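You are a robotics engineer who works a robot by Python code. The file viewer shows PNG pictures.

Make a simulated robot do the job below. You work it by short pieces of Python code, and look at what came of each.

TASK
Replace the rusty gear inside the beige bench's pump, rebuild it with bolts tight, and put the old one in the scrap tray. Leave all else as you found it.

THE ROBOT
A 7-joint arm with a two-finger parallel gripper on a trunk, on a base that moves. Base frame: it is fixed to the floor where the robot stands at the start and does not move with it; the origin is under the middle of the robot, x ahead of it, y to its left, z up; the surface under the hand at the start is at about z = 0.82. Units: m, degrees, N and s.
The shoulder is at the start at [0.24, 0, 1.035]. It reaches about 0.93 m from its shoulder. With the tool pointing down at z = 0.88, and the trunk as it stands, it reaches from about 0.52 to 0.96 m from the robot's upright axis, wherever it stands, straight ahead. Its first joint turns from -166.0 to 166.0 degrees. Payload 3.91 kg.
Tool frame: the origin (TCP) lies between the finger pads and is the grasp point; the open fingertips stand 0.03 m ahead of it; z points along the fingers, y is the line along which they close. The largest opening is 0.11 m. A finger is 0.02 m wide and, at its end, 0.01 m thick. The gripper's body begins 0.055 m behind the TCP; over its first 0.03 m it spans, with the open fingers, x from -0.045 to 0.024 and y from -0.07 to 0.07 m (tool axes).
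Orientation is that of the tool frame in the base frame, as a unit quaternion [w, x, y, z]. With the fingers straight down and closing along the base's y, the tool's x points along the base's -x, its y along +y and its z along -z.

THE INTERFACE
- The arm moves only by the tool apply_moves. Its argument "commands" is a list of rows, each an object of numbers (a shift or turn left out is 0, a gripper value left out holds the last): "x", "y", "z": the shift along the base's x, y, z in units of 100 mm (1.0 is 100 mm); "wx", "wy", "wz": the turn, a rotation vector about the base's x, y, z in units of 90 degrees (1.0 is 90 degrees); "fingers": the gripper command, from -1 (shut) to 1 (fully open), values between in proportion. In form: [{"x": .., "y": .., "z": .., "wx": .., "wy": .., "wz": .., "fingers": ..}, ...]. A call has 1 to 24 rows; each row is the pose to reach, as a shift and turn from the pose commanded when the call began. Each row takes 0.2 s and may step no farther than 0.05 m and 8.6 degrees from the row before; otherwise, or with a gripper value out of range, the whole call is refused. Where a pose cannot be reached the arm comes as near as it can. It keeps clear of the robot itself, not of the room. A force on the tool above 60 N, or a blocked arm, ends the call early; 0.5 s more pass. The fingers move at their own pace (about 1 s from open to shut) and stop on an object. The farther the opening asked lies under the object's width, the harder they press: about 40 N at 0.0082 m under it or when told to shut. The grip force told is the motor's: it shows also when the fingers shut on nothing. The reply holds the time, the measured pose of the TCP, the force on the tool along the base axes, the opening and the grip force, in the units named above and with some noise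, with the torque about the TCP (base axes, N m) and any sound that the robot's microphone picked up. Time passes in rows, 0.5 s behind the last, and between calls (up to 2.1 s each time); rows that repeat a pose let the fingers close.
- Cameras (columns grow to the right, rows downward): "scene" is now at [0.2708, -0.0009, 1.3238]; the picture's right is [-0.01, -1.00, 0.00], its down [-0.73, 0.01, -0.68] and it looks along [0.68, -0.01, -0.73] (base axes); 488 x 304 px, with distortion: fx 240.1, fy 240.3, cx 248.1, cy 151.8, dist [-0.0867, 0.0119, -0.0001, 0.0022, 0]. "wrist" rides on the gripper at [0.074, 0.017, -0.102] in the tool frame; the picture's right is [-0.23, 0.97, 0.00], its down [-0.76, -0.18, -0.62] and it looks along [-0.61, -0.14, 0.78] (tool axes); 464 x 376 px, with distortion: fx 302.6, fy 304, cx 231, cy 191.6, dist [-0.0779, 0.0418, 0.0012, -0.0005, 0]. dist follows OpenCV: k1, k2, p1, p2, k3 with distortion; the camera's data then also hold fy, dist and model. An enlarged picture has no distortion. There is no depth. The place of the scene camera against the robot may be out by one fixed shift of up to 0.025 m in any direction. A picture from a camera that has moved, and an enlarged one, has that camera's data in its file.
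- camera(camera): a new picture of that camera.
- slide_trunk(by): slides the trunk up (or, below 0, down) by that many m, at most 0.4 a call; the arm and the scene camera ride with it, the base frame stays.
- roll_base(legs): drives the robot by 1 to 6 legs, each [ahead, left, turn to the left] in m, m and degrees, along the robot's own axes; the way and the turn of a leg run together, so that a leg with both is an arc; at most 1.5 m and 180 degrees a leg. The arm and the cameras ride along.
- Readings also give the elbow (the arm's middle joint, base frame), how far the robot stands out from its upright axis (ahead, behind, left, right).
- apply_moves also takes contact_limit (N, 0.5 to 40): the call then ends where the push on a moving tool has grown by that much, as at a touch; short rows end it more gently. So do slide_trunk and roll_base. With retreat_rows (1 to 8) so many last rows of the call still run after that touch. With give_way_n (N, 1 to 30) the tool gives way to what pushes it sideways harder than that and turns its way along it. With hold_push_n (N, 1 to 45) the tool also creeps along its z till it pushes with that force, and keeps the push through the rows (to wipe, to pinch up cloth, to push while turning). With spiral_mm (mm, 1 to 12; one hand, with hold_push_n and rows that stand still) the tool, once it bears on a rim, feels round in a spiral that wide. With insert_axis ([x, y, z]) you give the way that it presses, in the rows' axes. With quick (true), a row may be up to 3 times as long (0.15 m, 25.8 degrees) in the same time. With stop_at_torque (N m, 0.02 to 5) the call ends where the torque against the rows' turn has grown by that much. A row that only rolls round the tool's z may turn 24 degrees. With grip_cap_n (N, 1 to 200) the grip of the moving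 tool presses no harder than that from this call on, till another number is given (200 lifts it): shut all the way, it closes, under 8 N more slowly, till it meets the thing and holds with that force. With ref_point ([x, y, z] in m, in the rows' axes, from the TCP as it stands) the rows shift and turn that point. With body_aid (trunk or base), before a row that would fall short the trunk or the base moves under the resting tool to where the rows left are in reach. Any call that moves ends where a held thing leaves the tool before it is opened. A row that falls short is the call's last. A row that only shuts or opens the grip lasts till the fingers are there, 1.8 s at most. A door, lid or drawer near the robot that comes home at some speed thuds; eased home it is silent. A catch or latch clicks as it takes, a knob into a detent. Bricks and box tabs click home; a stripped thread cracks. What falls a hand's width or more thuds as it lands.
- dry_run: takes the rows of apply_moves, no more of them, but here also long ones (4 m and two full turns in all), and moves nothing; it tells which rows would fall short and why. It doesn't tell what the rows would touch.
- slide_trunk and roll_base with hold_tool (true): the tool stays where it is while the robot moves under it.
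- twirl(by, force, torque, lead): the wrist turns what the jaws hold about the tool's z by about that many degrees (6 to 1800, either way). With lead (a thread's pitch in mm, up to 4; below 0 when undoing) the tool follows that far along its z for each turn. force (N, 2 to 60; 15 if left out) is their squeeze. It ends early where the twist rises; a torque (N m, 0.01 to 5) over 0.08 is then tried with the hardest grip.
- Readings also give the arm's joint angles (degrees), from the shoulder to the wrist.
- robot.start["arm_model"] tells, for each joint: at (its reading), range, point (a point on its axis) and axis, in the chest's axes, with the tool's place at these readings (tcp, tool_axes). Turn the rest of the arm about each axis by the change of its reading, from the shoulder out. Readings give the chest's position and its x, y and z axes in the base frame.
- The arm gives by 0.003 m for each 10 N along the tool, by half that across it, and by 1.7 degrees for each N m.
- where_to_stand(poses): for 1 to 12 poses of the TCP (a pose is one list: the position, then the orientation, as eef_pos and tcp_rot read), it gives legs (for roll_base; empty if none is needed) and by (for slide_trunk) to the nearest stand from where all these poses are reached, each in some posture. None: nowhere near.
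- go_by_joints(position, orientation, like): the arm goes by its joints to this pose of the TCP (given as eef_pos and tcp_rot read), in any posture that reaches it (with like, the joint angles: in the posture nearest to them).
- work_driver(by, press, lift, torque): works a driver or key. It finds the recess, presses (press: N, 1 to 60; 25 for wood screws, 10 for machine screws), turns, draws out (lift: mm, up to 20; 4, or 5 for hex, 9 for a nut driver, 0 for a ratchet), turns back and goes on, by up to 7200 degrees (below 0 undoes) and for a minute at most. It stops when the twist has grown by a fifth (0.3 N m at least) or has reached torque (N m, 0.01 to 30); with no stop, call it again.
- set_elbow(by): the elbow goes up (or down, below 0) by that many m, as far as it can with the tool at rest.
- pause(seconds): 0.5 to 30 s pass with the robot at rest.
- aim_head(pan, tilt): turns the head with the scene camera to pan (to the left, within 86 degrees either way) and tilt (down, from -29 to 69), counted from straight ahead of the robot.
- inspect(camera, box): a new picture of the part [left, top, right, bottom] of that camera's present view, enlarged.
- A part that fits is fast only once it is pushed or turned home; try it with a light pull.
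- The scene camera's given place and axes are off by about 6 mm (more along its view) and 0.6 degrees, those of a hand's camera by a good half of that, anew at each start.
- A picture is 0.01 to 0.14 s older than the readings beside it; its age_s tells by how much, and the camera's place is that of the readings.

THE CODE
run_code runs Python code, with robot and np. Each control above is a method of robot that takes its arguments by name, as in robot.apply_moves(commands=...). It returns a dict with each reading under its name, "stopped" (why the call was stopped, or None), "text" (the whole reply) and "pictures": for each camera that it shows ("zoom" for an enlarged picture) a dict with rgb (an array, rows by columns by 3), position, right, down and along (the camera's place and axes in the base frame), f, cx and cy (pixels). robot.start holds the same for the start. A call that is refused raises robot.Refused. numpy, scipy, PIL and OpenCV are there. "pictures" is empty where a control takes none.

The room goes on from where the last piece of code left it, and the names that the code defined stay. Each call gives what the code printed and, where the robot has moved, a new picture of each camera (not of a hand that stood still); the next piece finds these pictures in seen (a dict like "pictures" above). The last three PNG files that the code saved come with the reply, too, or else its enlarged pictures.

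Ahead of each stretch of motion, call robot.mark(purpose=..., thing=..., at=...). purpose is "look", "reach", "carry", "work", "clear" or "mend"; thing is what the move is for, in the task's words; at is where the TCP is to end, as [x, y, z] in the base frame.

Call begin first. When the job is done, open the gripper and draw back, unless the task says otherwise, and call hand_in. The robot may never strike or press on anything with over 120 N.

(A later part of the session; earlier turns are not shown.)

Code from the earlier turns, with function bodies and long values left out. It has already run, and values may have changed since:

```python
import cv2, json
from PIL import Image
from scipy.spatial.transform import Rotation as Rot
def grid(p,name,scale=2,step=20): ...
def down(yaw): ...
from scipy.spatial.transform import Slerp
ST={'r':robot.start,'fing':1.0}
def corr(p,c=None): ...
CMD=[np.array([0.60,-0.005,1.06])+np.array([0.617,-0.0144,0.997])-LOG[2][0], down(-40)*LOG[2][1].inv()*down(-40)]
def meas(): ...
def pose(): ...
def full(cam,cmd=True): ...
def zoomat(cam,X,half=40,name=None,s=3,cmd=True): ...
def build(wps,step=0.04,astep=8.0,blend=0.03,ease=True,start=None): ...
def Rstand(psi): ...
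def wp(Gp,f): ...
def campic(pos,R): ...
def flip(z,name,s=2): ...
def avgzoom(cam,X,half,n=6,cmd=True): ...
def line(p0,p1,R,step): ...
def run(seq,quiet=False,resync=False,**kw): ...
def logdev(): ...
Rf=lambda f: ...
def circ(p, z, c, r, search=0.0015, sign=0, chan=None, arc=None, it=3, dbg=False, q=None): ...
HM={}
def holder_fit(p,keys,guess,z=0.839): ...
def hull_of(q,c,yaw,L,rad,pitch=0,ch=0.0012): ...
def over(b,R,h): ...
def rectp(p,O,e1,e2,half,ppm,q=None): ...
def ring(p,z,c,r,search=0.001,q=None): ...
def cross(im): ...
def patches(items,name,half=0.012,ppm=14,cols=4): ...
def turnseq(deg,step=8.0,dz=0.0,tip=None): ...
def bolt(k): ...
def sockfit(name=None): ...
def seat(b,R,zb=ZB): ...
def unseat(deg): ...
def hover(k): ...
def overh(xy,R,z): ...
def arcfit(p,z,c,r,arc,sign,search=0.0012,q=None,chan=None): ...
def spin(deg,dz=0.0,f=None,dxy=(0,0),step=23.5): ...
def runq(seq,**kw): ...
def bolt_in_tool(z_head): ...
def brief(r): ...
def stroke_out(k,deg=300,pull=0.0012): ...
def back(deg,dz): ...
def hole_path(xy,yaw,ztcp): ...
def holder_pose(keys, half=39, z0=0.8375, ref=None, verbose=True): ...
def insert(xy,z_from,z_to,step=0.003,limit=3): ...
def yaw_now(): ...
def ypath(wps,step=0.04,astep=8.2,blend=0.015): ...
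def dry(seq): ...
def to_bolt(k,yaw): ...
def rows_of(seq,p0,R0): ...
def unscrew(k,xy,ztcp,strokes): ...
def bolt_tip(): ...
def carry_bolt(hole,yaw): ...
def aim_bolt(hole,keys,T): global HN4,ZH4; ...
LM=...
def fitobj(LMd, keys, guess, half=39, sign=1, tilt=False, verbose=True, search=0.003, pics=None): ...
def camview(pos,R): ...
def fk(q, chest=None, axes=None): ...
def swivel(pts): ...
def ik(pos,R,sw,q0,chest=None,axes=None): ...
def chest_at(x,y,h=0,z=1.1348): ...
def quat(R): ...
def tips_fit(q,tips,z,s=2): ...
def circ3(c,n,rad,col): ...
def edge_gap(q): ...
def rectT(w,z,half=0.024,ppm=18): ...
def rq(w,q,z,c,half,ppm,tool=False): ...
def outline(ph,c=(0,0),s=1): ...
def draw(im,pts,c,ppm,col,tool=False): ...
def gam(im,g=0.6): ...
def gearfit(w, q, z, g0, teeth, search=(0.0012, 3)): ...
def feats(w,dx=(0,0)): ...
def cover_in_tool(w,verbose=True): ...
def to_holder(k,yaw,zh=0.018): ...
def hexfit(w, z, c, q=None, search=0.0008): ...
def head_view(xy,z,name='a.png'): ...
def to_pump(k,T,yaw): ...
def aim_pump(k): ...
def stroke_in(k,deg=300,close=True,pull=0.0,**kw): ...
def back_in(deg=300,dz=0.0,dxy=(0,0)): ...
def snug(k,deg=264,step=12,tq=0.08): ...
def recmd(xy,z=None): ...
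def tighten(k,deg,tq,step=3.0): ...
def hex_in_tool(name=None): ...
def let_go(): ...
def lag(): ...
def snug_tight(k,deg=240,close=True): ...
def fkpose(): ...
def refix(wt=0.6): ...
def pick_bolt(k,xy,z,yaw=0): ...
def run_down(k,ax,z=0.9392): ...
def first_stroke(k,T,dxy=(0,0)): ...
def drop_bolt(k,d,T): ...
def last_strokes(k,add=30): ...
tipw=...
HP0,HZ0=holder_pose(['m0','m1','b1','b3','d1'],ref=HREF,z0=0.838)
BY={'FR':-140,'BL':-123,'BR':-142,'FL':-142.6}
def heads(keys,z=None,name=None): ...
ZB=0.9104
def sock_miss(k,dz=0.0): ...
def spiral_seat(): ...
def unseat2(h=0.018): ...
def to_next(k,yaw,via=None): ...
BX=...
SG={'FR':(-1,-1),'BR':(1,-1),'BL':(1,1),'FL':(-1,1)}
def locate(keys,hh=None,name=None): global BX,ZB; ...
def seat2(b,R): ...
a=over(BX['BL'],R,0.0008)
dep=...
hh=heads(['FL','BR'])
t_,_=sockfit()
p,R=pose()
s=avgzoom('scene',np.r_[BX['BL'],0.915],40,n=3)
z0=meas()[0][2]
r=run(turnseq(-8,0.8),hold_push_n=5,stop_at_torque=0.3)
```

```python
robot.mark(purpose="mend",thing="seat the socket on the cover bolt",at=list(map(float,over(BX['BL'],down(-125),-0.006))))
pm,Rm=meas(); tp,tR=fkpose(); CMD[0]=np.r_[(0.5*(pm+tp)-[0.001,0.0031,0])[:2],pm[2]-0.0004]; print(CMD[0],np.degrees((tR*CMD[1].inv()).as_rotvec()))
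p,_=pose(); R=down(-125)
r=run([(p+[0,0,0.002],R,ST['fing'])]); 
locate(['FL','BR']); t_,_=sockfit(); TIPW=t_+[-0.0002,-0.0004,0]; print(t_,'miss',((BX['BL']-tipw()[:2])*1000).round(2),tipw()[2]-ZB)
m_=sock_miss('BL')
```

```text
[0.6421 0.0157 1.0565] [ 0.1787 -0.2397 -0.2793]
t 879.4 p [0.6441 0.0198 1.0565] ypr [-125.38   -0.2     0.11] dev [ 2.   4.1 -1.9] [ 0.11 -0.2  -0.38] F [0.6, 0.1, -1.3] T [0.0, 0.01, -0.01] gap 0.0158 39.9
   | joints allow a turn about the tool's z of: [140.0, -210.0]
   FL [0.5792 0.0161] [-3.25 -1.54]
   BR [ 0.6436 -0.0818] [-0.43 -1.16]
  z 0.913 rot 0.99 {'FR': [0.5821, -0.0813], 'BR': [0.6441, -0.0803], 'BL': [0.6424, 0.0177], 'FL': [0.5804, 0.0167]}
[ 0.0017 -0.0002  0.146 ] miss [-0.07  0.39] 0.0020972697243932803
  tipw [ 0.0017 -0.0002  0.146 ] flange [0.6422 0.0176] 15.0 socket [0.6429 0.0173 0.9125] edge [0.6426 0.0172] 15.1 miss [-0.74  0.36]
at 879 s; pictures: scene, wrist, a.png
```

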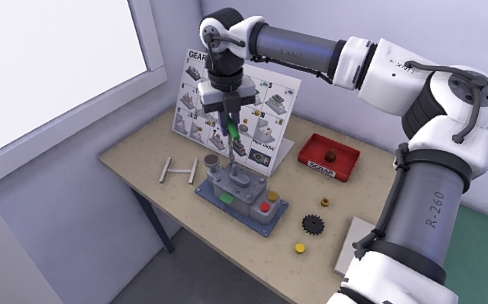

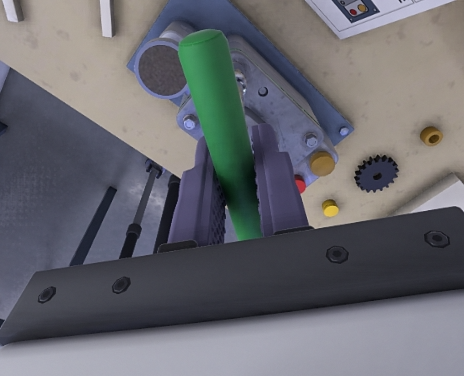

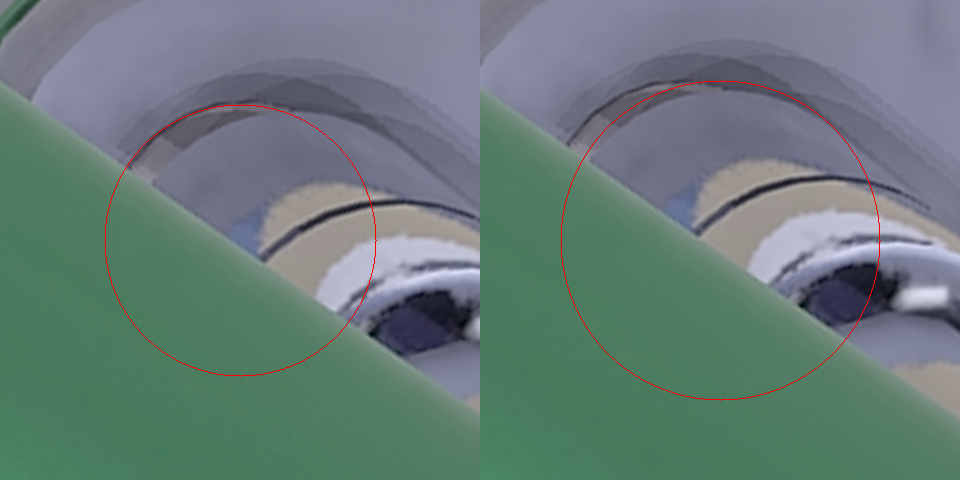

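```python
def heads(keys,z=None,name=None,search=0.003):
    z=ZB if z is None else z; out={}; ims=[]
    for k in keys:
        w=avgzoom('wrist',np.r_[BX[k],z],39,n=2); c,s_=ring(w,z,BX[k],0.0031,search=search); c,s_=ring(w,z,c,0.0031,search=0.0008); out[k]=c
        im=rq(w,corr(w),z,c,0.009,24); cv2.circle(im,(216,216),74,(255,0,0),1)
        a=np.radians(BY[k]+60*np.arange(6)); draw(im,c+0.00577*np.c_[np.cos(a),np.sin(a)],c,24,(255,255,0)); ims.append(im); print('  ',k,c.round(4),((c-BX[k])*1000).round(2),round(s_,2))
    if name: Image.fromarray(np.hstack(ims)).save(name)
    return out
BX['FL']=np.array([0.5803,0.0170]); BX['BR']=np.array([0.6425,-0.0812])
hh=heads(['FL','BR'],name='a.png',search=0.002); locate(['FL','BR'],hh)
print(fitobj(LM,['dB'],[*((BX['FL']+BX['BR'])/2),-0.0005,-0.55]))
print(tipw())
```

```text
FL [0.5793 0.0161] [-1.03 -0.89] 10.28
   BR [ 0.6436 -0.0818] [ 1.06 -0.62] 7.19
  z 0.913 rot 0.96 {'FR': [0.5821, -0.0813], 'BR': [0.6441, -0.0803], 'BL': [0.6425, 0.0177], 'FL': [0.5805, 0.0167]}
   dB [-0.88 -0.82] 8.96 0.018
  fit [ 0.6114 -0.0326 -0.0005 -0.5503] rms 0.0
[ 0.6114 -0.0326 -0.0005 -0.5503]
[0.6425 0.0173 0.9125]
at 879 s; pictures: a.png
```

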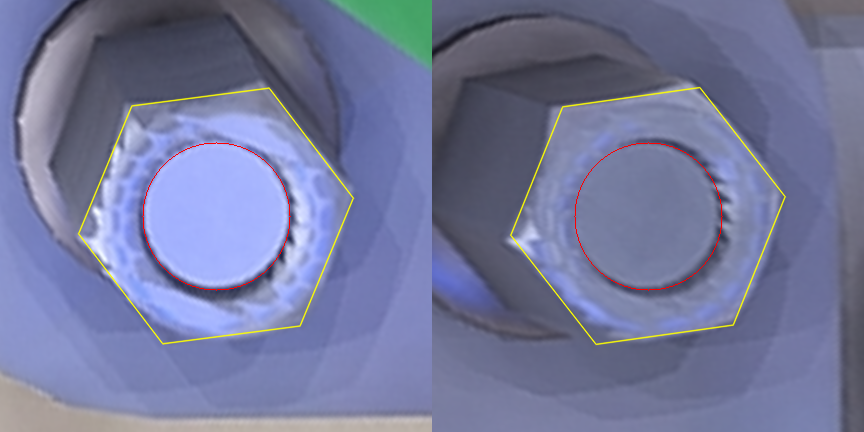

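```python
ZB=0.9126; p,_=pose(); R=down(-124); a=over(tipw()[:2]+[-0.0003,0.00035],R,0.0012)
r=run([(a,R,ST['fing'])]+line(a,a+[0,0,-0.011],R,0.002),contact_limit=6); dep=ZB-tipw()[2]; print(dep)
if dep<0.004:
    locate(['FL','BR']); print(tipw(),sockfit()[0]); m_=sock_miss('BL')
```

```text
t 880.8 p [0.6438 0.0194 1.0572] ypr [-124.31   -0.36    0.06] dev [2.  3.3 0. ] [ 0.06 -0.36 -0.31] F [0.3, 0.3, 0.4] T [0.02, 0.01, 0.0] gap 0.0158 40.0
   | joints allow a turn about the tool's z of: [140.0, -210.0] | stopped in row 5: the force on the tool changed by as much as was asked; the commanded pose now lies on the row's line, as far along as the tool got
0.0014038588132889718
   FL [0.5805 0.0173] [0.03 0.65] 11.08
   BR [ 0.6435 -0.0796] [-0.61  0.65] 7.31
  z 0.9118 rot 0.7 {'FR': [0.5813, -0.0809], 'BR': [0.6433, -0.0801], 'BL': [0.6421, 0.0179], 'FL': [0.5801, 0.0171]}
[0.6422 0.0177 0.9112] [ 0.0017 -0.0002  0.146 ]
  tipw [ 0.0018 -0.0002  0.146 ] flange [0.6425 0.018 ] 14.7 socket [0.6427 0.0177 0.9112] edge [0.6423 0.0176] 15.8 miss [-0.22  0.29]
at 881 s; pictures: scene, wrist, a.png
```

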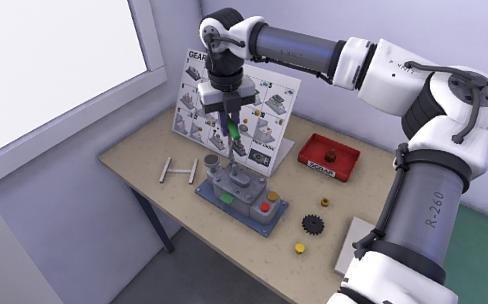

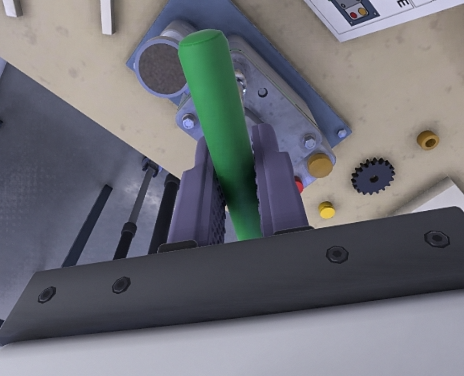

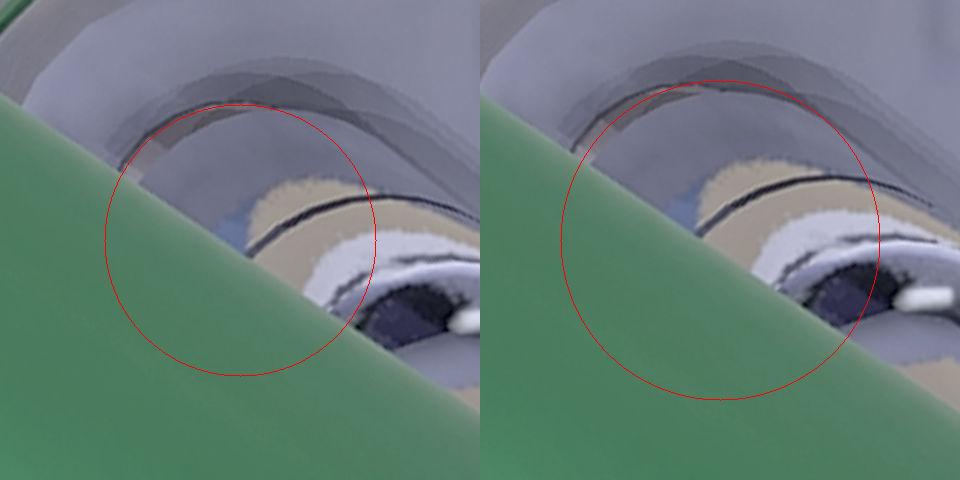

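```python
ZB=0.9112
def spiral_seat(mm=2.0):
    p,R=pose(); t0=ST['r']['clock']; d0=meas()[0]-p
    r=run([(p,R,ST['fing'])]*2,hold_push_n=5,spiral_mm=mm,resync=True); pm,Rm=meas()
    CMD[0]=np.r_[(pm-np.array([0.0015,0.0031,0]))[:2],pm[2]]; CMD[1]=Slerp([0,1],Rot.concatenate([R,Rm]))(0.5)
    d=ZB-tipw()[2]; print('depth',round(d*1000,1),'took',round(r['clock']-t0,1),'tip',tipw().round(4)); return d
dep=spiral_seat()
locate(['FL','BR']); t_,_=sockfit(); p,R=pose(); print('socket fit',t_,'true in tool',R.inv().apply(np.r_[BX['BL'],tipw()[2]]-p))
s=avgzoom('scene',np.r_[BX['BL'],0.915],40,n=2); grid(s,'s.png',2)
```

```text
t 884.4 p [0.6448 0.0195 1.0491] ypr [-124.31    0.05    0.1 ] dev [ 2.9  3.4 -8.1] [ 0.1   0.05 -0.31] F [-0.2, 0.1, -0.5] T [0.02, -0.07, -0.02] gap 0.0158 40.3
   | mean force: [0.21, -0.04, 2.07] | joints allow a turn about the tool's z of: [140.0, -210.0] | the tool went since the first touch: [0.0011, 0.0002, -0.0071] | stopped in row 2: it sank and bears again, or is held from two sides; the commanded pose is now the measured one
depth 8.1 took 3.6 tip [0.6435 0.0181 0.9031]
   FL [0.5818 0.0178] [1.62 0.7 ] 10.86
   BR [ 0.6444 -0.0795] [1.07 0.65] 7.02
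  z 0.9107 rot 0.45 {'FR': [0.5823, -0.0803], 'BR': [0.6443, -0.0798], 'BL': [0.6435, 0.0182], 'FL': [0.5815, 0.0177]}
socket fit [ 0.0018 -0.0001  0.146 ] true in tool [ 0.0016 -0.0007  0.146 ]
at 884 s; pictures: scene, wrist, s.png
```

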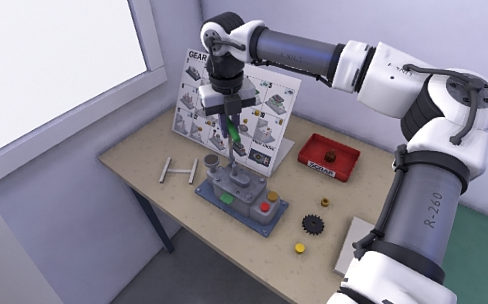

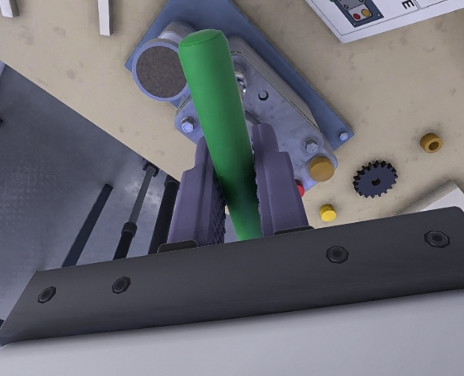

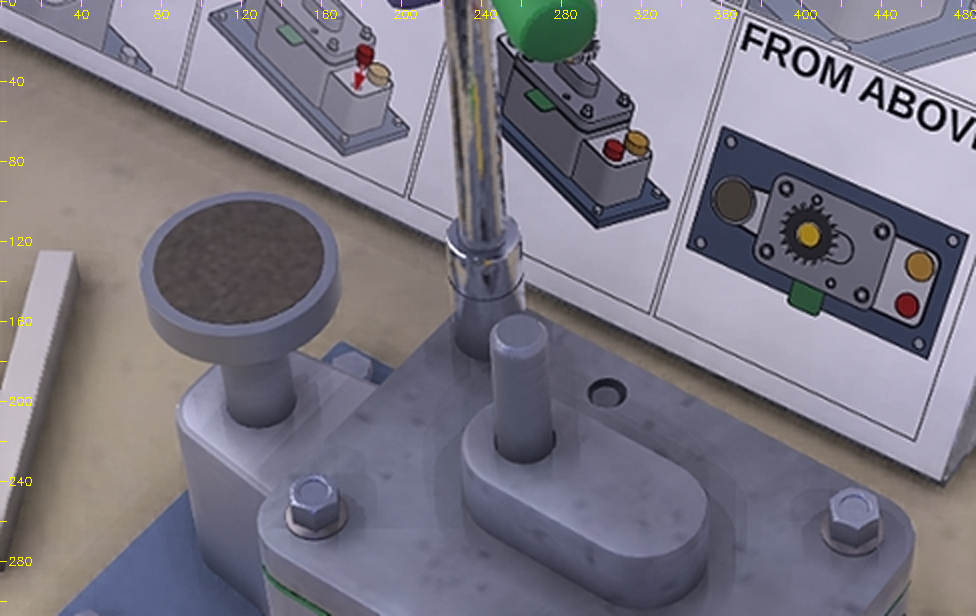

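```python
TIPW=np.array([0.0016,-0.0006,0.146])
def wrench_turn(k):
    robot.mark(purpose="work",thing="cover bolt: tighten it with the wrench",at=list(map(float,pose()[0])))
    tot=0; C_=[]
    for st in (12,3,3):
        r=run(turnseq(-st,2.4),quiet=True,stop_at_torque=0.48 if tot==0 else 0.15); tot+=st; C_.append((tot,r['ft_torque'][2])); brief(r)
        if r['stopped'] or r['ft_torque'][2]>0.305: break
    print(k,C_); return r
r=wrench_turn('BL')
if not r['stopped']:
    r=unseat2(0.020)
    if not r['stopped']:
        BY['BL']=-134; BY['FR']=-149
        to_next('BR',-141.5,[(0.647,-0.02,0.016)])
        t_,_=sockfit(); print(t_); hh=heads(['FR','BL','FL'],name='a.png')
        w=full('wrist'); grid(w,'w.png',2)
```

```text
z 1.0494 F [0.6, 0.9, -0.2] Tz 0.46 gap 0.0158 40.2 j7 49.7  
BL [(12, 0.46)]
t 887.3 p [0.644  0.0193 1.0692] ypr [-133.59   -0.09   -0.21] dev [1.1 2.8 0.1] [-0.26 -0.11 -0.43] F [0.1, 1.2, -2.2] T [-0.03, 0.03, -0.03] gap 0.0158 39.9
   | joints allow a turn about the tool's z of: [130.0, -220.0]
t 888.7 p [ 0.6441 -0.0785  1.0623] ypr [-141.83   -0.07    0.15] dev [0.6 2.8 1.1] [ 0.15 -0.07 -0.33] F [-0.1, -0.3, -3.1] T [0.0, -0.03, 0.02] gap 0.0158 40.0
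   | joints allow a turn about the tool's z of: [120.0, -230.0]
[25.1, 108.3, -80.7, 114.2, -69.6, 90.5, 52.7]
[ 0.0017 -0.0003  0.146 ]
   FR [ 0.5807 -0.0784] [-1.61  1.9 ] 3.26
   BL [0.6432 0.0178] [-0.27 -0.37] 10.47
   FL [0.5814 0.0174] [-0.13 -0.27] 9.63
at 889 s; pictures: scene, wrist, a.png, w.png
```

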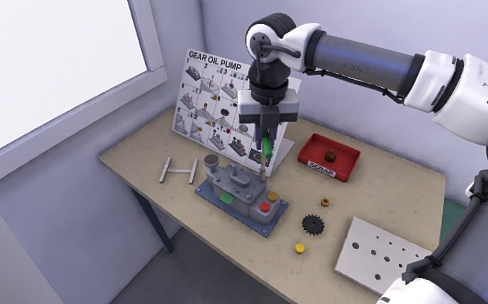

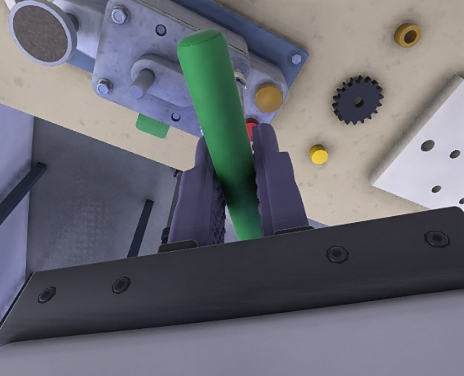

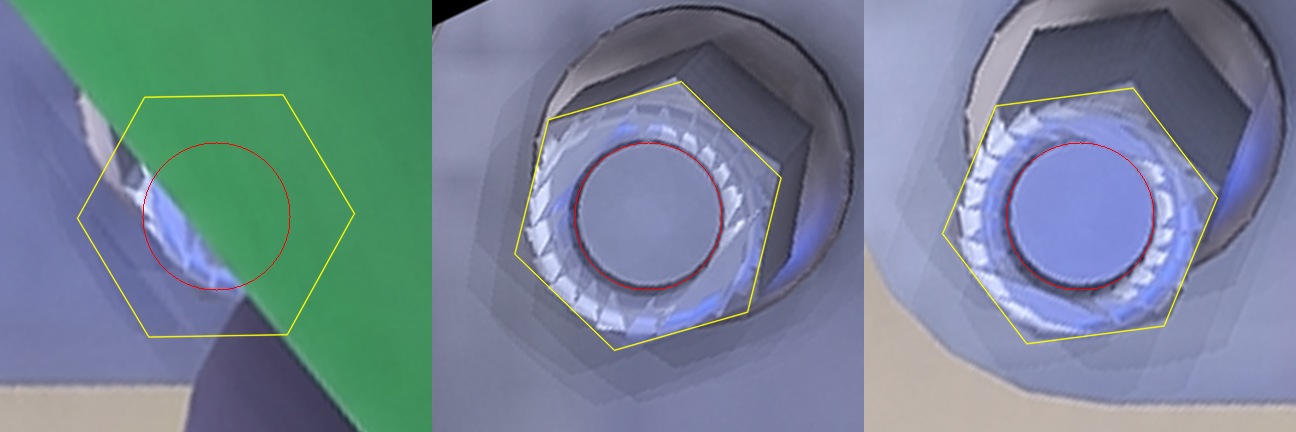

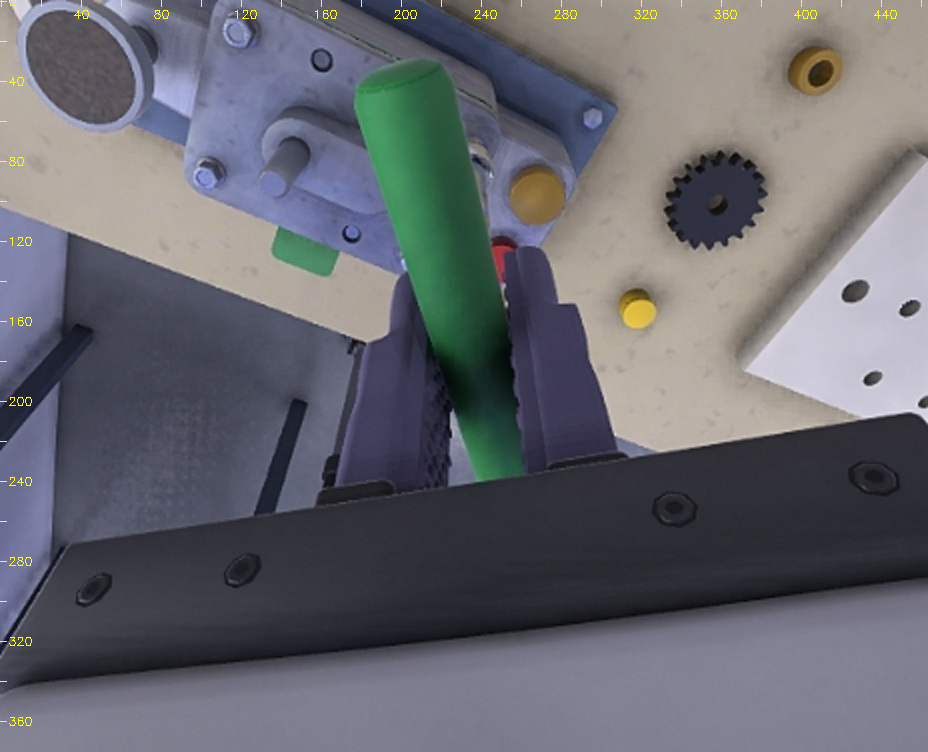

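```python
print([k for k in ST['r'].keys()])
locate(['BL','FL'],{k:hh[k] for k in ('BL','FL')}); m_=sock_miss('BR'); print(tipw())
def wrench_turn(k):
    robot.mark(purpose="work",thing="cover bolt: tighten it with the wrench",at=list(map(float,pose()[0])))
    tot=0; C_=[]
    for st in (9,3,2.5):
        r=run(turnseq(-st,2.3),quiet=True,stop_at_torque=0.48 if tot==0 else 0.15); tot+=st; C_.append((tot,r['ft_torque'][2])); brief(r)
        if r['stopped'] or r['ft_torque'][2]>0.315: break
    print(k,C_); print('  |',r['text'].split('\n')[-1]); return r
```

```text
['stopped', 'text', 'clock', 'eef_pos', 'tcp_rot', 'force', 'ft_torque', 'finger_gap', 'finger_force', 'joint angles', 'elbow', "joints allow a turn about the tool's z of", 'trunk travel left (down, up)', 'robot x, y, heading', 'stands out', 'chest position', 'chest axes', 'head pan, tilt', 'pictures']
  z 0.9106 rot 0.36 {'FR': [0.5817, -0.0804], 'BR': [0.6437, -0.08], 'BL': [0.6431, 0.018], 'FL': [0.5811, 0.0176]}
  tipw [ 0.0017 -0.0003  0.146 ] flange [ 0.644  -0.0798] 24.5 socket [ 0.6446 -0.0799  0.9152] edge [ 0.6442 -0.0799] 20.3 miss [-0.54  0.13]
[ 0.6443 -0.0798  0.9152]
at 889 s; pictures: a.png
```

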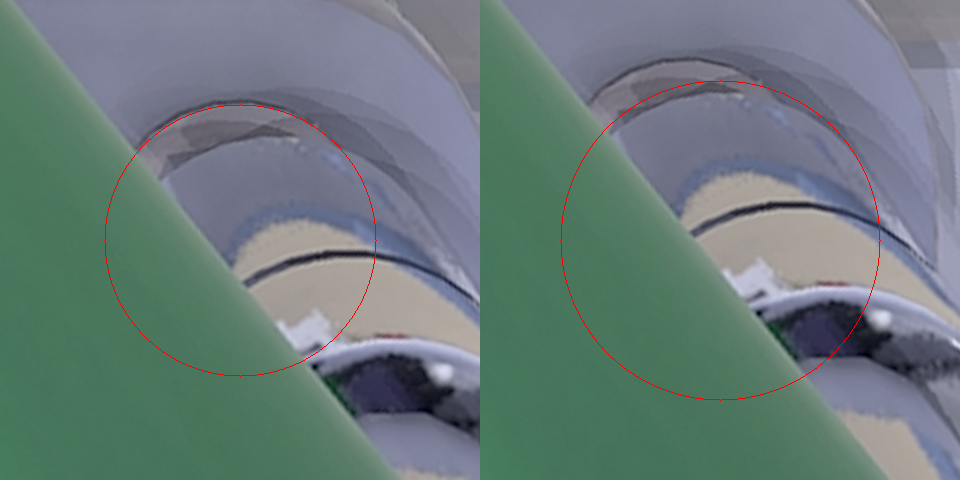

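```python
_brief=brief
def brief(r):
    _brief(r); ex=[k for k in r if k not in ('stopped','text','clock','eef_pos','tcp_rot','force','ft_torque','finger_gap','finger_force','joint angles','elbow',"joints allow a turn about the tool's z of",'trunk travel left (down, up)','robot x, y, heading','stands out','chest position','chest axes','head pan, tilt','pictures','mean force')]
    if ex: print('   EXTRA',{k:r[k] for k in ex})
ZB=0.9108
dep=seat2(np.array([0.6439,-0.0799]),down(-141.4))
if dep<0.004: dep=spiral_seat()
if dep>0.005:
    r=wrench_turn('BR')
```

```text
t 890.4 p [ 0.6446 -0.0793  1.0565] ypr [-141.72   -0.25    0.33] dev [1.6 2.1 0. ] [ 0.33 -0.25 -0.32] F [0.9, -0.5, -0.2] T [0.03, -0.02, 0.02] gap 0.0158 40.1
   | joints allow a turn about the tool's z of: [120.0, -230.0] | stopped in row 6: the force on the tool changed by as much as was asked; the commanded pose now lies on the row's line, as far along as the tool got
depth 0.3
t 895.8 p [ 0.645  -0.0762  1.0498] ypr [-141.72    0.15    0.07] dev [ 2.   5.1 -6.6] [ 0.07  0.15 -0.32] F [-0.2, -0.9, 0.1] T [0.02, 0.01, 0.03] gap 0.0158 40.2
   | mean force: [0.01, -0.09, 2.38] | joints allow a turn about the tool's z of: [120.0, -230.0] | the tool went since the first touch: [0.0009, 0.0019, -0.0073] | stopped in row 2: it sank and bears again, or is held from two sides; the commanded pose is now the measured one
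depth 7.0 took 5.4 tip [ 0.6442 -0.0778  0.9038]
  z 1.0492 F [-0.5, -1.3, -0.4] Tz 0.07 gap 0.0158 39.9 j7 60.2 stopped in row 4: the torque grew by the amount asked; the commanded pose is now the measured one 
   EXTRA {'stopped in row 4': 'the torque grew by the amount asked; the commanded pose is now the measured one'}
BR [(9, 0.07)]
  | stopped in row 4: the torque grew by the amount asked; the commanded pose is now the measured one
at 897 s; pictures: scene, wrist
```

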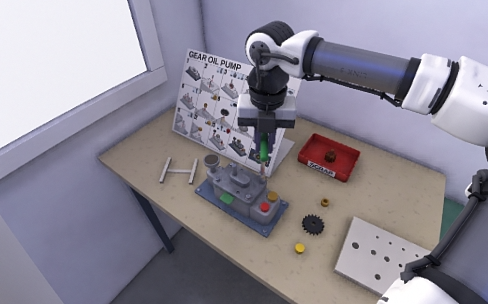

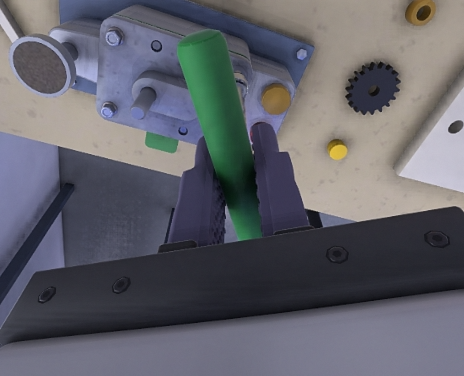

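```python
pm,Rm=meas(); CMD[0]=np.r_[(pm-np.array([0.0015,0.0031,0]))[:2],pm[2]]; CMD[1]=Slerp([0,1],Rot.concatenate([down(yaw_now()),Rm]))(0.5); print(yaw_now())
sq=turnseq(1.2,3); p,R,_=sq[-1]
r=run(sq+[(p+[0,0,0.02*i/4],R,ST['fing']) for i in range(1,5)],contact_limit=8)
if not r['stopped']:
    BY['BR']=-146
    to_next('FL',-142.0,[(0.632,-0.078,0.022),(0.586,-0.060,0.022),(0.579,-0.01,0.02)])
    t_,_=sockfit(); print(t_); hh=heads(['FR','BL','BR'],name='b.png'); m_=sock_miss('FL'); print(tipw())
    w=full('wrist'); grid(w,'w.png',2)
```

```text
-149.39943852685846
t 898.7 p [ 0.6454 -0.0765  1.0695] ypr [-148.06    0.06    0.22] dev [1.4 3.2 0.2] [0.11 0.03 0.14] F [0.4, 0.3, -1.5] T [0.03, 0.01, -0.02] gap 0.0158 40.3
   | joints allow a turn about the tool's z of: [120.0, -230.0]
t 900.5 p [0.5821 0.0196 1.062 ] ypr [-141.97   -0.11    0.04] dev [2.  3.5 1.2] [ 0.04 -0.11  0.03] F [0.2, -0.1, -1.2] T [-0.01, -0.01, 0.01] gap 0.0158 40.4
   | joints allow a turn about the tool's z of: [110.0, -240.0]
[7.8, 108.6, -82.5, 110.2, -70.2, 90.2, 65.8]
[0.0004 0.0004 0.146 ]
   FR [ 0.5807 -0.0799] [-0.98  0.48] 7.92
   BL [0.6404 0.0164] [-2.66 -1.56] 4.44
   BR [ 0.6426 -0.0796] [-1.07  0.44] 7.39
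  tipw [0.0004 0.0004 0.146 ] flange [0.5804 0.0179] 19.2 socket [0.5808 0.0161 0.9148] edge [0.5803 0.0159] 29.7 miss [-0.37  1.8 ]
[0.5811 0.0176 0.9148]
at 900 s; pictures: scene, wrist, b.png, a.png, w.png
```

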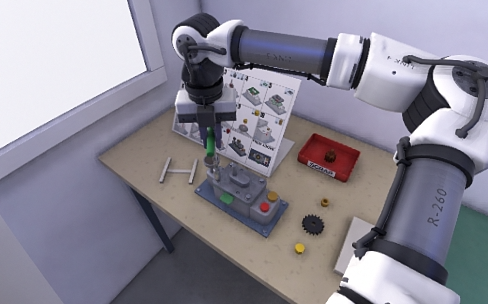

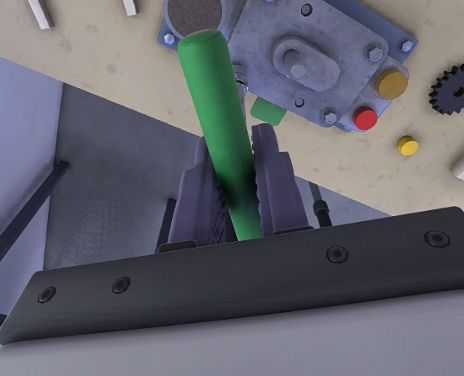

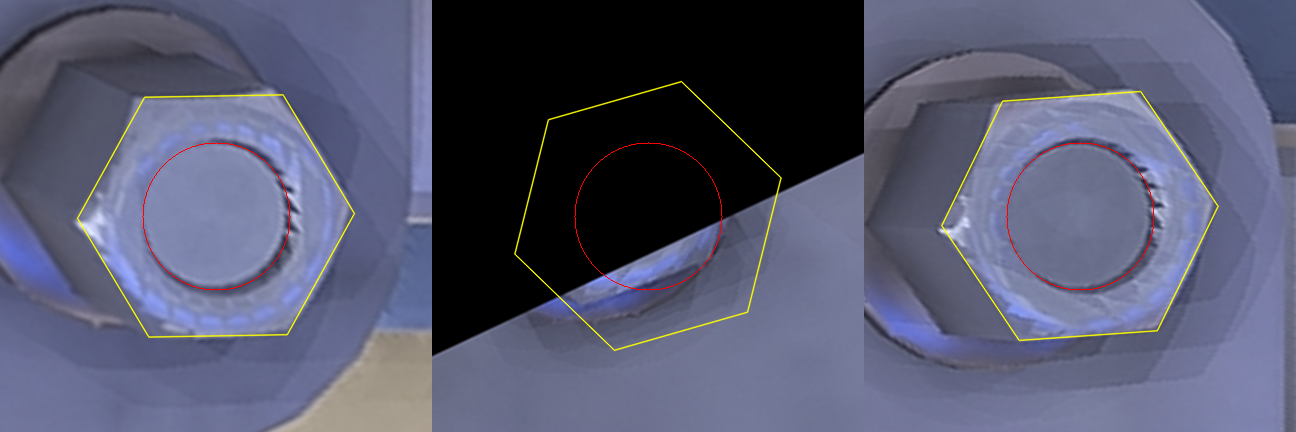

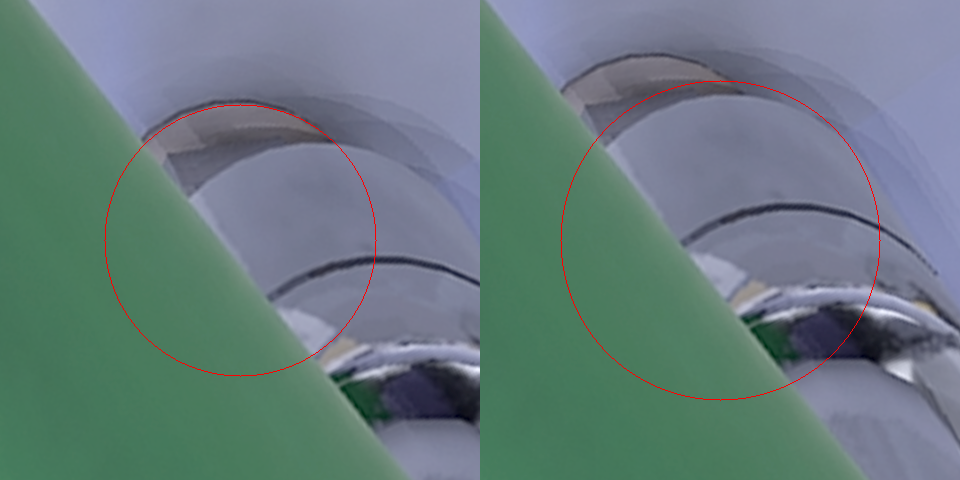

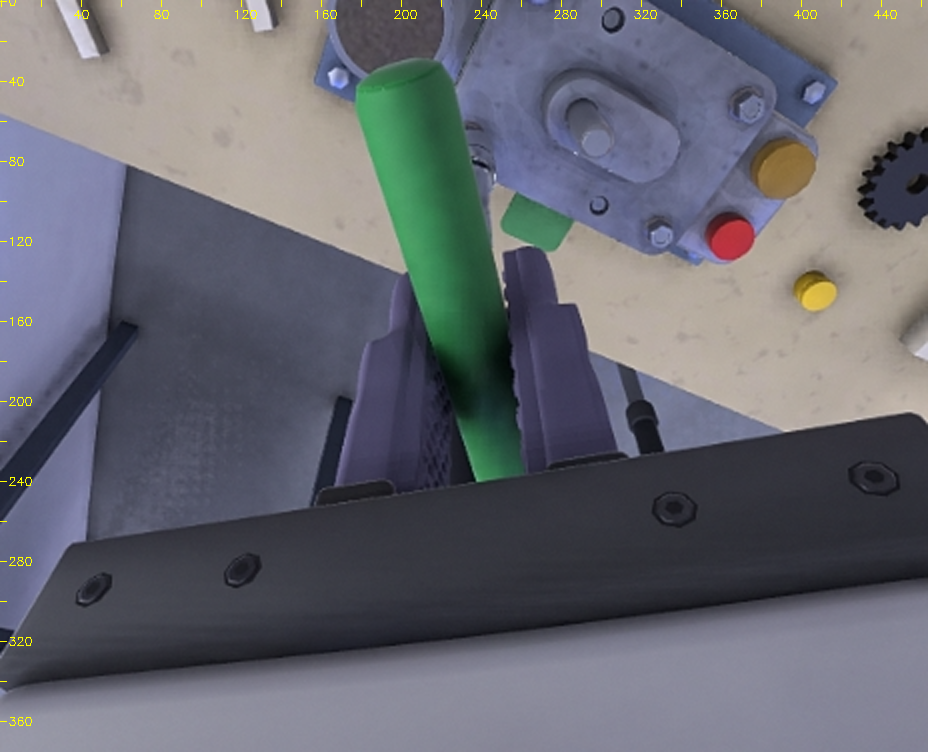

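```python
TIPW=np.array([0.0002,0.0,0.146]); ZB=0.9103
def wrench_turn(k):
    robot.mark(purpose="work",thing="cover bolt: tighten it with the wrench",at=list(map(float,pose()[0])))
    tot=0; C_=[]
    for st in (6.5,3,2.5,2):
        r=run(turnseq(-st,2.2),quiet=True,stop_at_torque=0.48 if tot==0 else 0.17); tot+=st; C_.append((tot,r['ft_torque'][2])); brief(r)
        if r['stopped'] or r['ft_torque'][2]>0.335: break
    print(k,C_); return r
dep=seat2(np.array([0.5804,0.0179]),down(-142.2))
if dep<0.004: dep=spiral_seat()
if dep>0.005:
    r=wrench_turn('FL')
```

```text
t 902.2 p [0.5817 0.0203 1.0572] ypr [-141.97   -0.07    0.15] dev [1.5 2.5 0. ] [ 0.15 -0.07  0.23] F [0.1, -0.8, 0.2] T [-0.02, -0.01, 0.01] gap 0.0158 40.1
   | joints allow a turn about the tool's z of: [110.0, -240.0] | stopped in row 6: the force on the tool changed by as much as was asked; the commanded pose now lies on the row's line, as far along as the tool got
depth -0.9
t 909.9 p [0.5813 0.0203 1.0494] ypr [-142.08   -0.47    0.04] dev [ 1.1  2.5 -7.8] [ 0.04 -0.47  0.12] F [0.6, -0.2, 0.1] T [0.06, -0.02, 0.02] gap 0.0158 39.8
   | mean force: [-0.11, -0.11, 2.69] | joints allow a turn about the tool's z of: [110.0, -240.0] | the tool went since the first touch: [0.0011, -0.0001, -0.0073] | stopped in row 2: it sank and bears again, or is held from two sides; the commanded pose is now the measured one
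depth 6.9 took 7.7 tip [0.5806 0.0174 0.9034]
  z 1.0492 F [1.4, 0.3, -0.2] Tz 0.45 gap 0.0158 40.0 j7 71.7  
FL [(6.5, 0.45)]
at 911 s; pictures: scene, wrist
```

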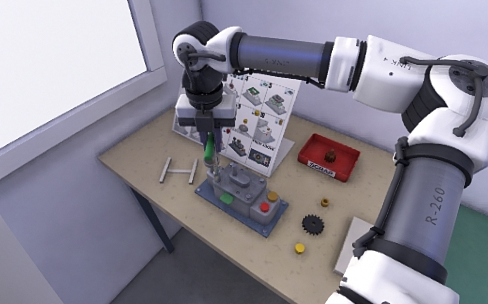

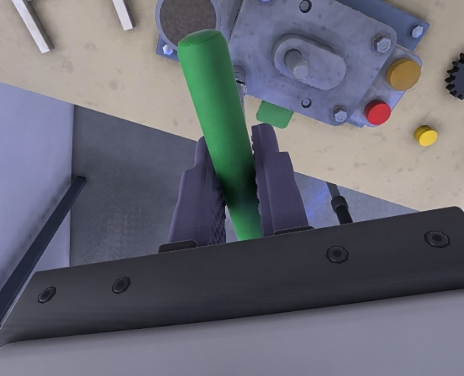

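```python
sq=turnseq(3.5,3.5); p,R,_=sq[-1]
r=run(sq+[(p+[0,0,0.02*i/4],R,ST['fing']) for i in range(1,5)],contact_limit=8)
if not r['stopped']:
    t_,_=sockfit(); TIPW=t_+[-0.0002,-0.0004,0]; print(TIPW)
    R=down(-155); big=HP0['big']+[0.0003,0.0003]
    robot.mark(purpose="carry",thing="T-handle wrench back to its place",at=list(map(float,overh(big,R,0.8235))))
    p=pose()[0]
    sq=build([([0.576,-0.02,1.085],down(-146),None),([0.585,-0.14,1.09],down(-149),None),(overh(big+[-0.003,0.015],R,0.90),R,None),(overh(big,R,0.862),R,None),(overh(big,R,0.844),R,None)],0.04,8.0,0.015)
    if dry(sq):
        r=run(sq); print(r['joint angles'])
        HP1,HZ1=holder_pose(['m0','m1','b1','b3','d1'],ref=HP0,z0=0.8374); t_,_=sockfit('b.png'); p,R=pose(); print(HP1['big'],p+R.apply(t_),t_)
        w=avgzoom('wrist',np.r_[HP1['big'],0.85],39,n=3); q=corr(w)
        a=gam(rq(w,q,HZ1,HP1['big'],0.013,18),0.8); cv2.circle(a,(234,234),int(HM['big'][1]*18000),(255,0,0),1); Image.fromarray(a).save('a.png'); print(HM['big'])
```

```text
t 912.2 p [0.5833 0.0209 1.0688] ypr [-144.98   -0.44    0.14] dev [ 3.5  3.6 -0.6] [ 0.13 -0.2   0.16] F [0.0, -0.2, -1.8] T [0.0, -0.02, 0.0] gap 0.0158 40.4
   | joints allow a turn about the tool's z of: [110.0, -240.0]
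[ 0.0002 -0.0008  0.146 ]
12 rows: every row is in reach
t 915.0 p [ 0.6518 -0.3456  0.9898] ypr [-154.46   -0.22    0.05] dev [ 3.6  3.7 -0.2] [ 0.05 -0.22  0.54] F [-0.8, -0.4, -1.9] T [0.04, -0.01, 0.0] gap 0.0158 39.7
   | joints allow a turn about the tool's z of: [140.0, -210.0]
[69.2, 95.4, -81.9, 131.2, -80.9, 92.4, 37.2]
   m0 [-2.1  -0.58] 13.16 0.033
   m1 [-2.36 -0.65] 13.15 0.032
   b1 [-1.82 -0.59] 7.34 0.017
   b3 [-2.01 -0.52] 7.33 0.03
   d1 [-2.45 -0.73] 8.94 0.034
  rot -0.98 z 0.8380
[ 0.6457 -0.3491] [ 0.6482 -0.3488  0.844 ] [ 0.0003 -0.0004  0.146 ]
(array([ 0.6475, -0.3418]), np.float64(0.008401680679628057))
at 915 s; pictures: scene, wrist, b.png, a.png
```

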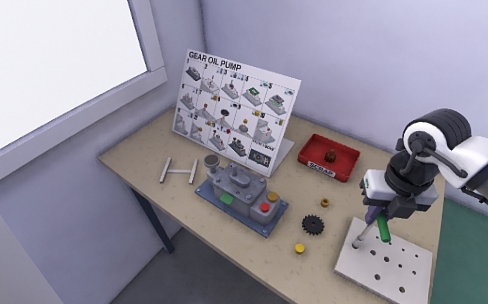

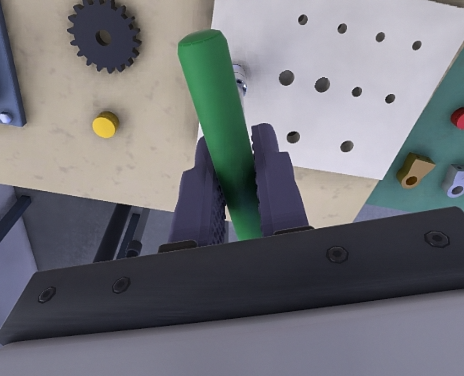

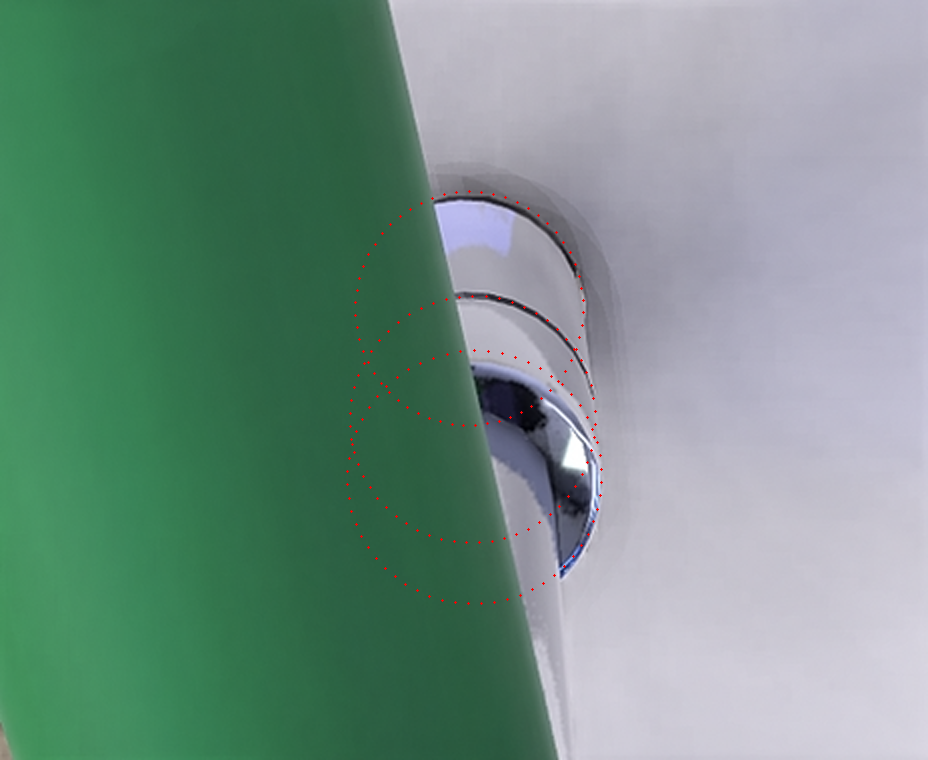

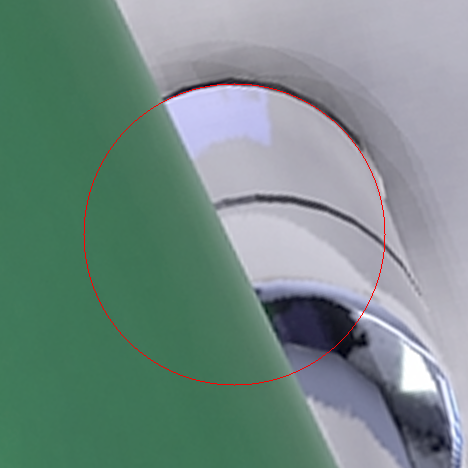

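```python
p,R=pose(); big=np.array([0.6459,-0.3491]); a=overh(big,R,0.8405)
r=run([(a,R,ST['fing'])])
HP1,HZ1=holder_pose(['m0','m1','b1','b3','d1'],ref=HP1,z0=HZ1,verbose=False); d=HP1['big']+[0.0002,0]-tipw()[:2]; print('miss',d*1000)
a=a+np.r_[d,0]
r=run([(a,R,ST['fing'])]+line(a,a+[0,0,-0.019],R,0.0025),contact_limit=4); print(tipw())
w=zoomat('wrist',np.r_[HP1['big'],0.85],39,'a.png',2)
```

```text
t 915.7 p [ 0.6485 -0.3473  0.9868] ypr [-154.46   -0.22    0.05] dev [2.4 2.6 0.3] [ 0.05 -0.22  0.54] F [0.1, 0.3, -2.5] T [0.02, -0.03, 0.01] gap 0.0158 39.9
   | joints allow a turn about the tool's z of: [140.0, -210.0]
  rot -0.96 z 0.8375
miss [ 0.199  -0.4516]
t 917.0 p [ 0.6482 -0.3469  0.9839] ypr [-154.46   -0.34    0.08] dev [2.  3.5 0. ] [ 0.07 -0.34  0.54] F [0.7, 0.3, 1.0] T [0.03, -0.04, 0.01] gap 0.0158 39.6
   | joints allow a turn about the tool's z of: [140.0, -210.0] | stopped in row 4: the force on the tool changed by as much as was asked; the commanded pose now lies on the row's line, as far along as the tool got
[ 0.6461 -0.3496  0.8379]
at 917 s; pictures: scene, wrist, a.png
```

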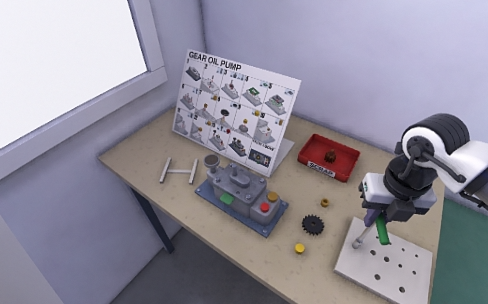

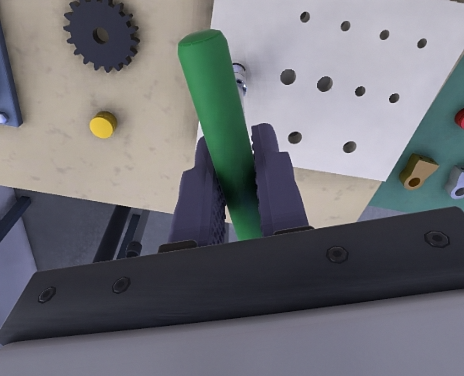

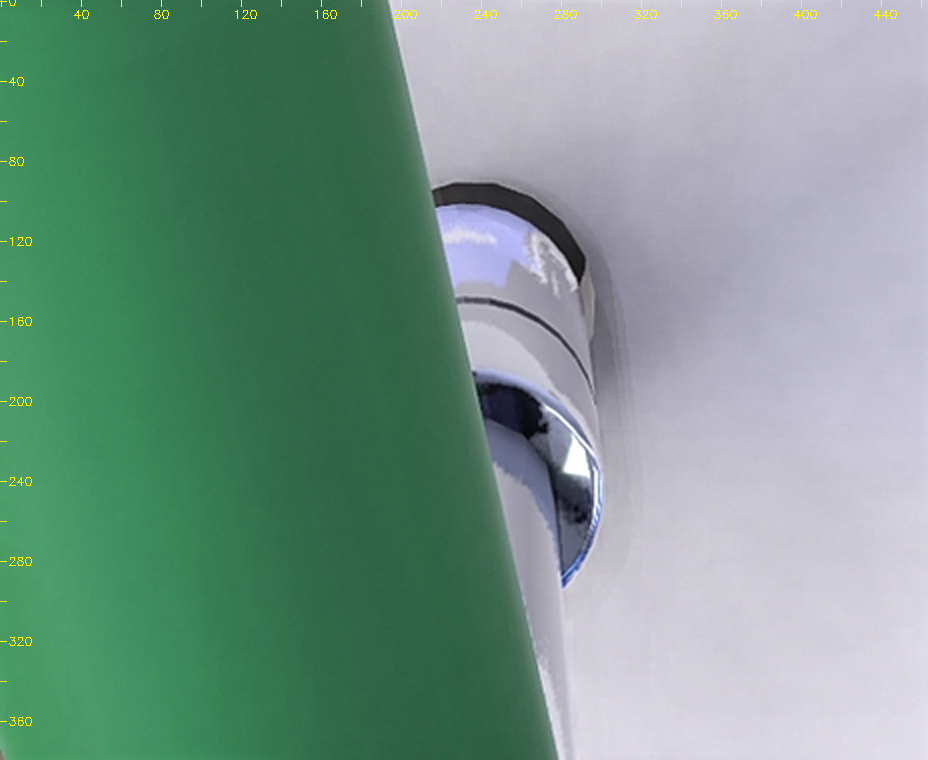

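```python
w=avgzoom('wrist',np.r_[HP1['big'],0.845],39,n=3); q=corr(w); cam=q['position']; a0=np.degrees(np.arctan2(*(cam[:2]-HP1['big'])[::-1]))
ch,_=arcfit(w,0.8377,HP1['big'],0.0084,[(a0-75,a0+15)],1,search=0.0015)
print('hole',ch,'tip',tipw())
for rr in (0.0074,0.0077,0.008):
    cs,s_=arcfit(w,0.8379,tipw()[:2],rr,[(a0-60,a0+15)],-1,search=0.0015); print(rr,cs,s_,((ch-cs)*1000).round(2))
a=gam(rq(w,q,0.8378,ch,0.012,36),0.8); cv2.circle(a,(432,432),int(8.4*36),(255,0,0),1); cv2.circle(a,(432,432),int(7.5*36),(255,255,0),1); Image.fromarray(a).save('a.png')
```

```text
hole [ 0.6468 -0.3499] tip [ 0.6461 -0.3496  0.8379]
0.0074 [ 0.6463 -0.35  ] 80.0 [0.43 0.05]
0.0077 [ 0.646 -0.35 ] 83.0 [0.75 0.02]
0.008 [ 0.6457 -0.3499] 86.3 [ 1.05 -0.08]
at 917 s; pictures: a.png
```

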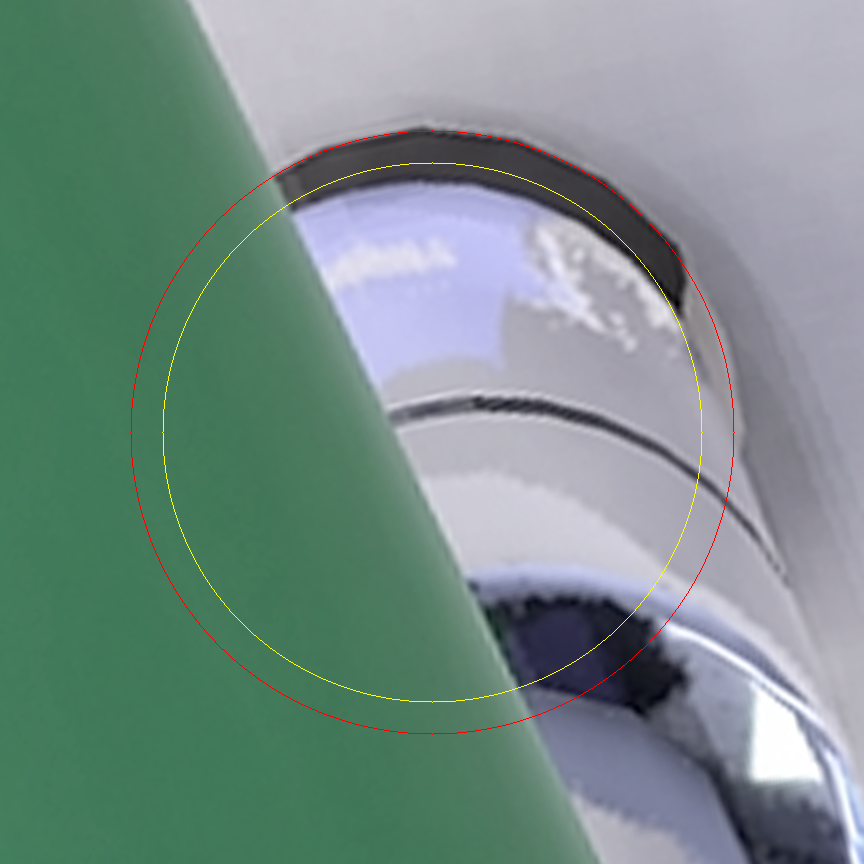

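```python
p,R=pose(); a=p+[0.0009,-0.0002,0.001]
r=run([(a,R,ST['fing'])]+line(a,a+[0,0,-0.018],R,0.0025),contact_limit=4); print(tipw())
w=zoomat('wrist',np.r_[HP1['big'],0.85],39,'a.png',2)
```

```text
t 918.3 p [ 0.6491 -0.3479  0.9833] ypr [-154.57   -0.36   -0.04] dev [2.  2.7 0. ] [-0.04 -0.36  0.43] F [-0.4, 0.1, 0.6] T [-0.02, -0.02, 0.0] gap 0.0158 39.9
   | joints allow a turn about the tool's z of: [140.0, -210.0] | stopped in row 4: the force on the tool changed by as much as was asked; the commanded pose now lies on the row's line, as far along as the tool got
[ 0.647  -0.3498  0.8373]
at 918 s; pictures: scene, wrist, a.png
```

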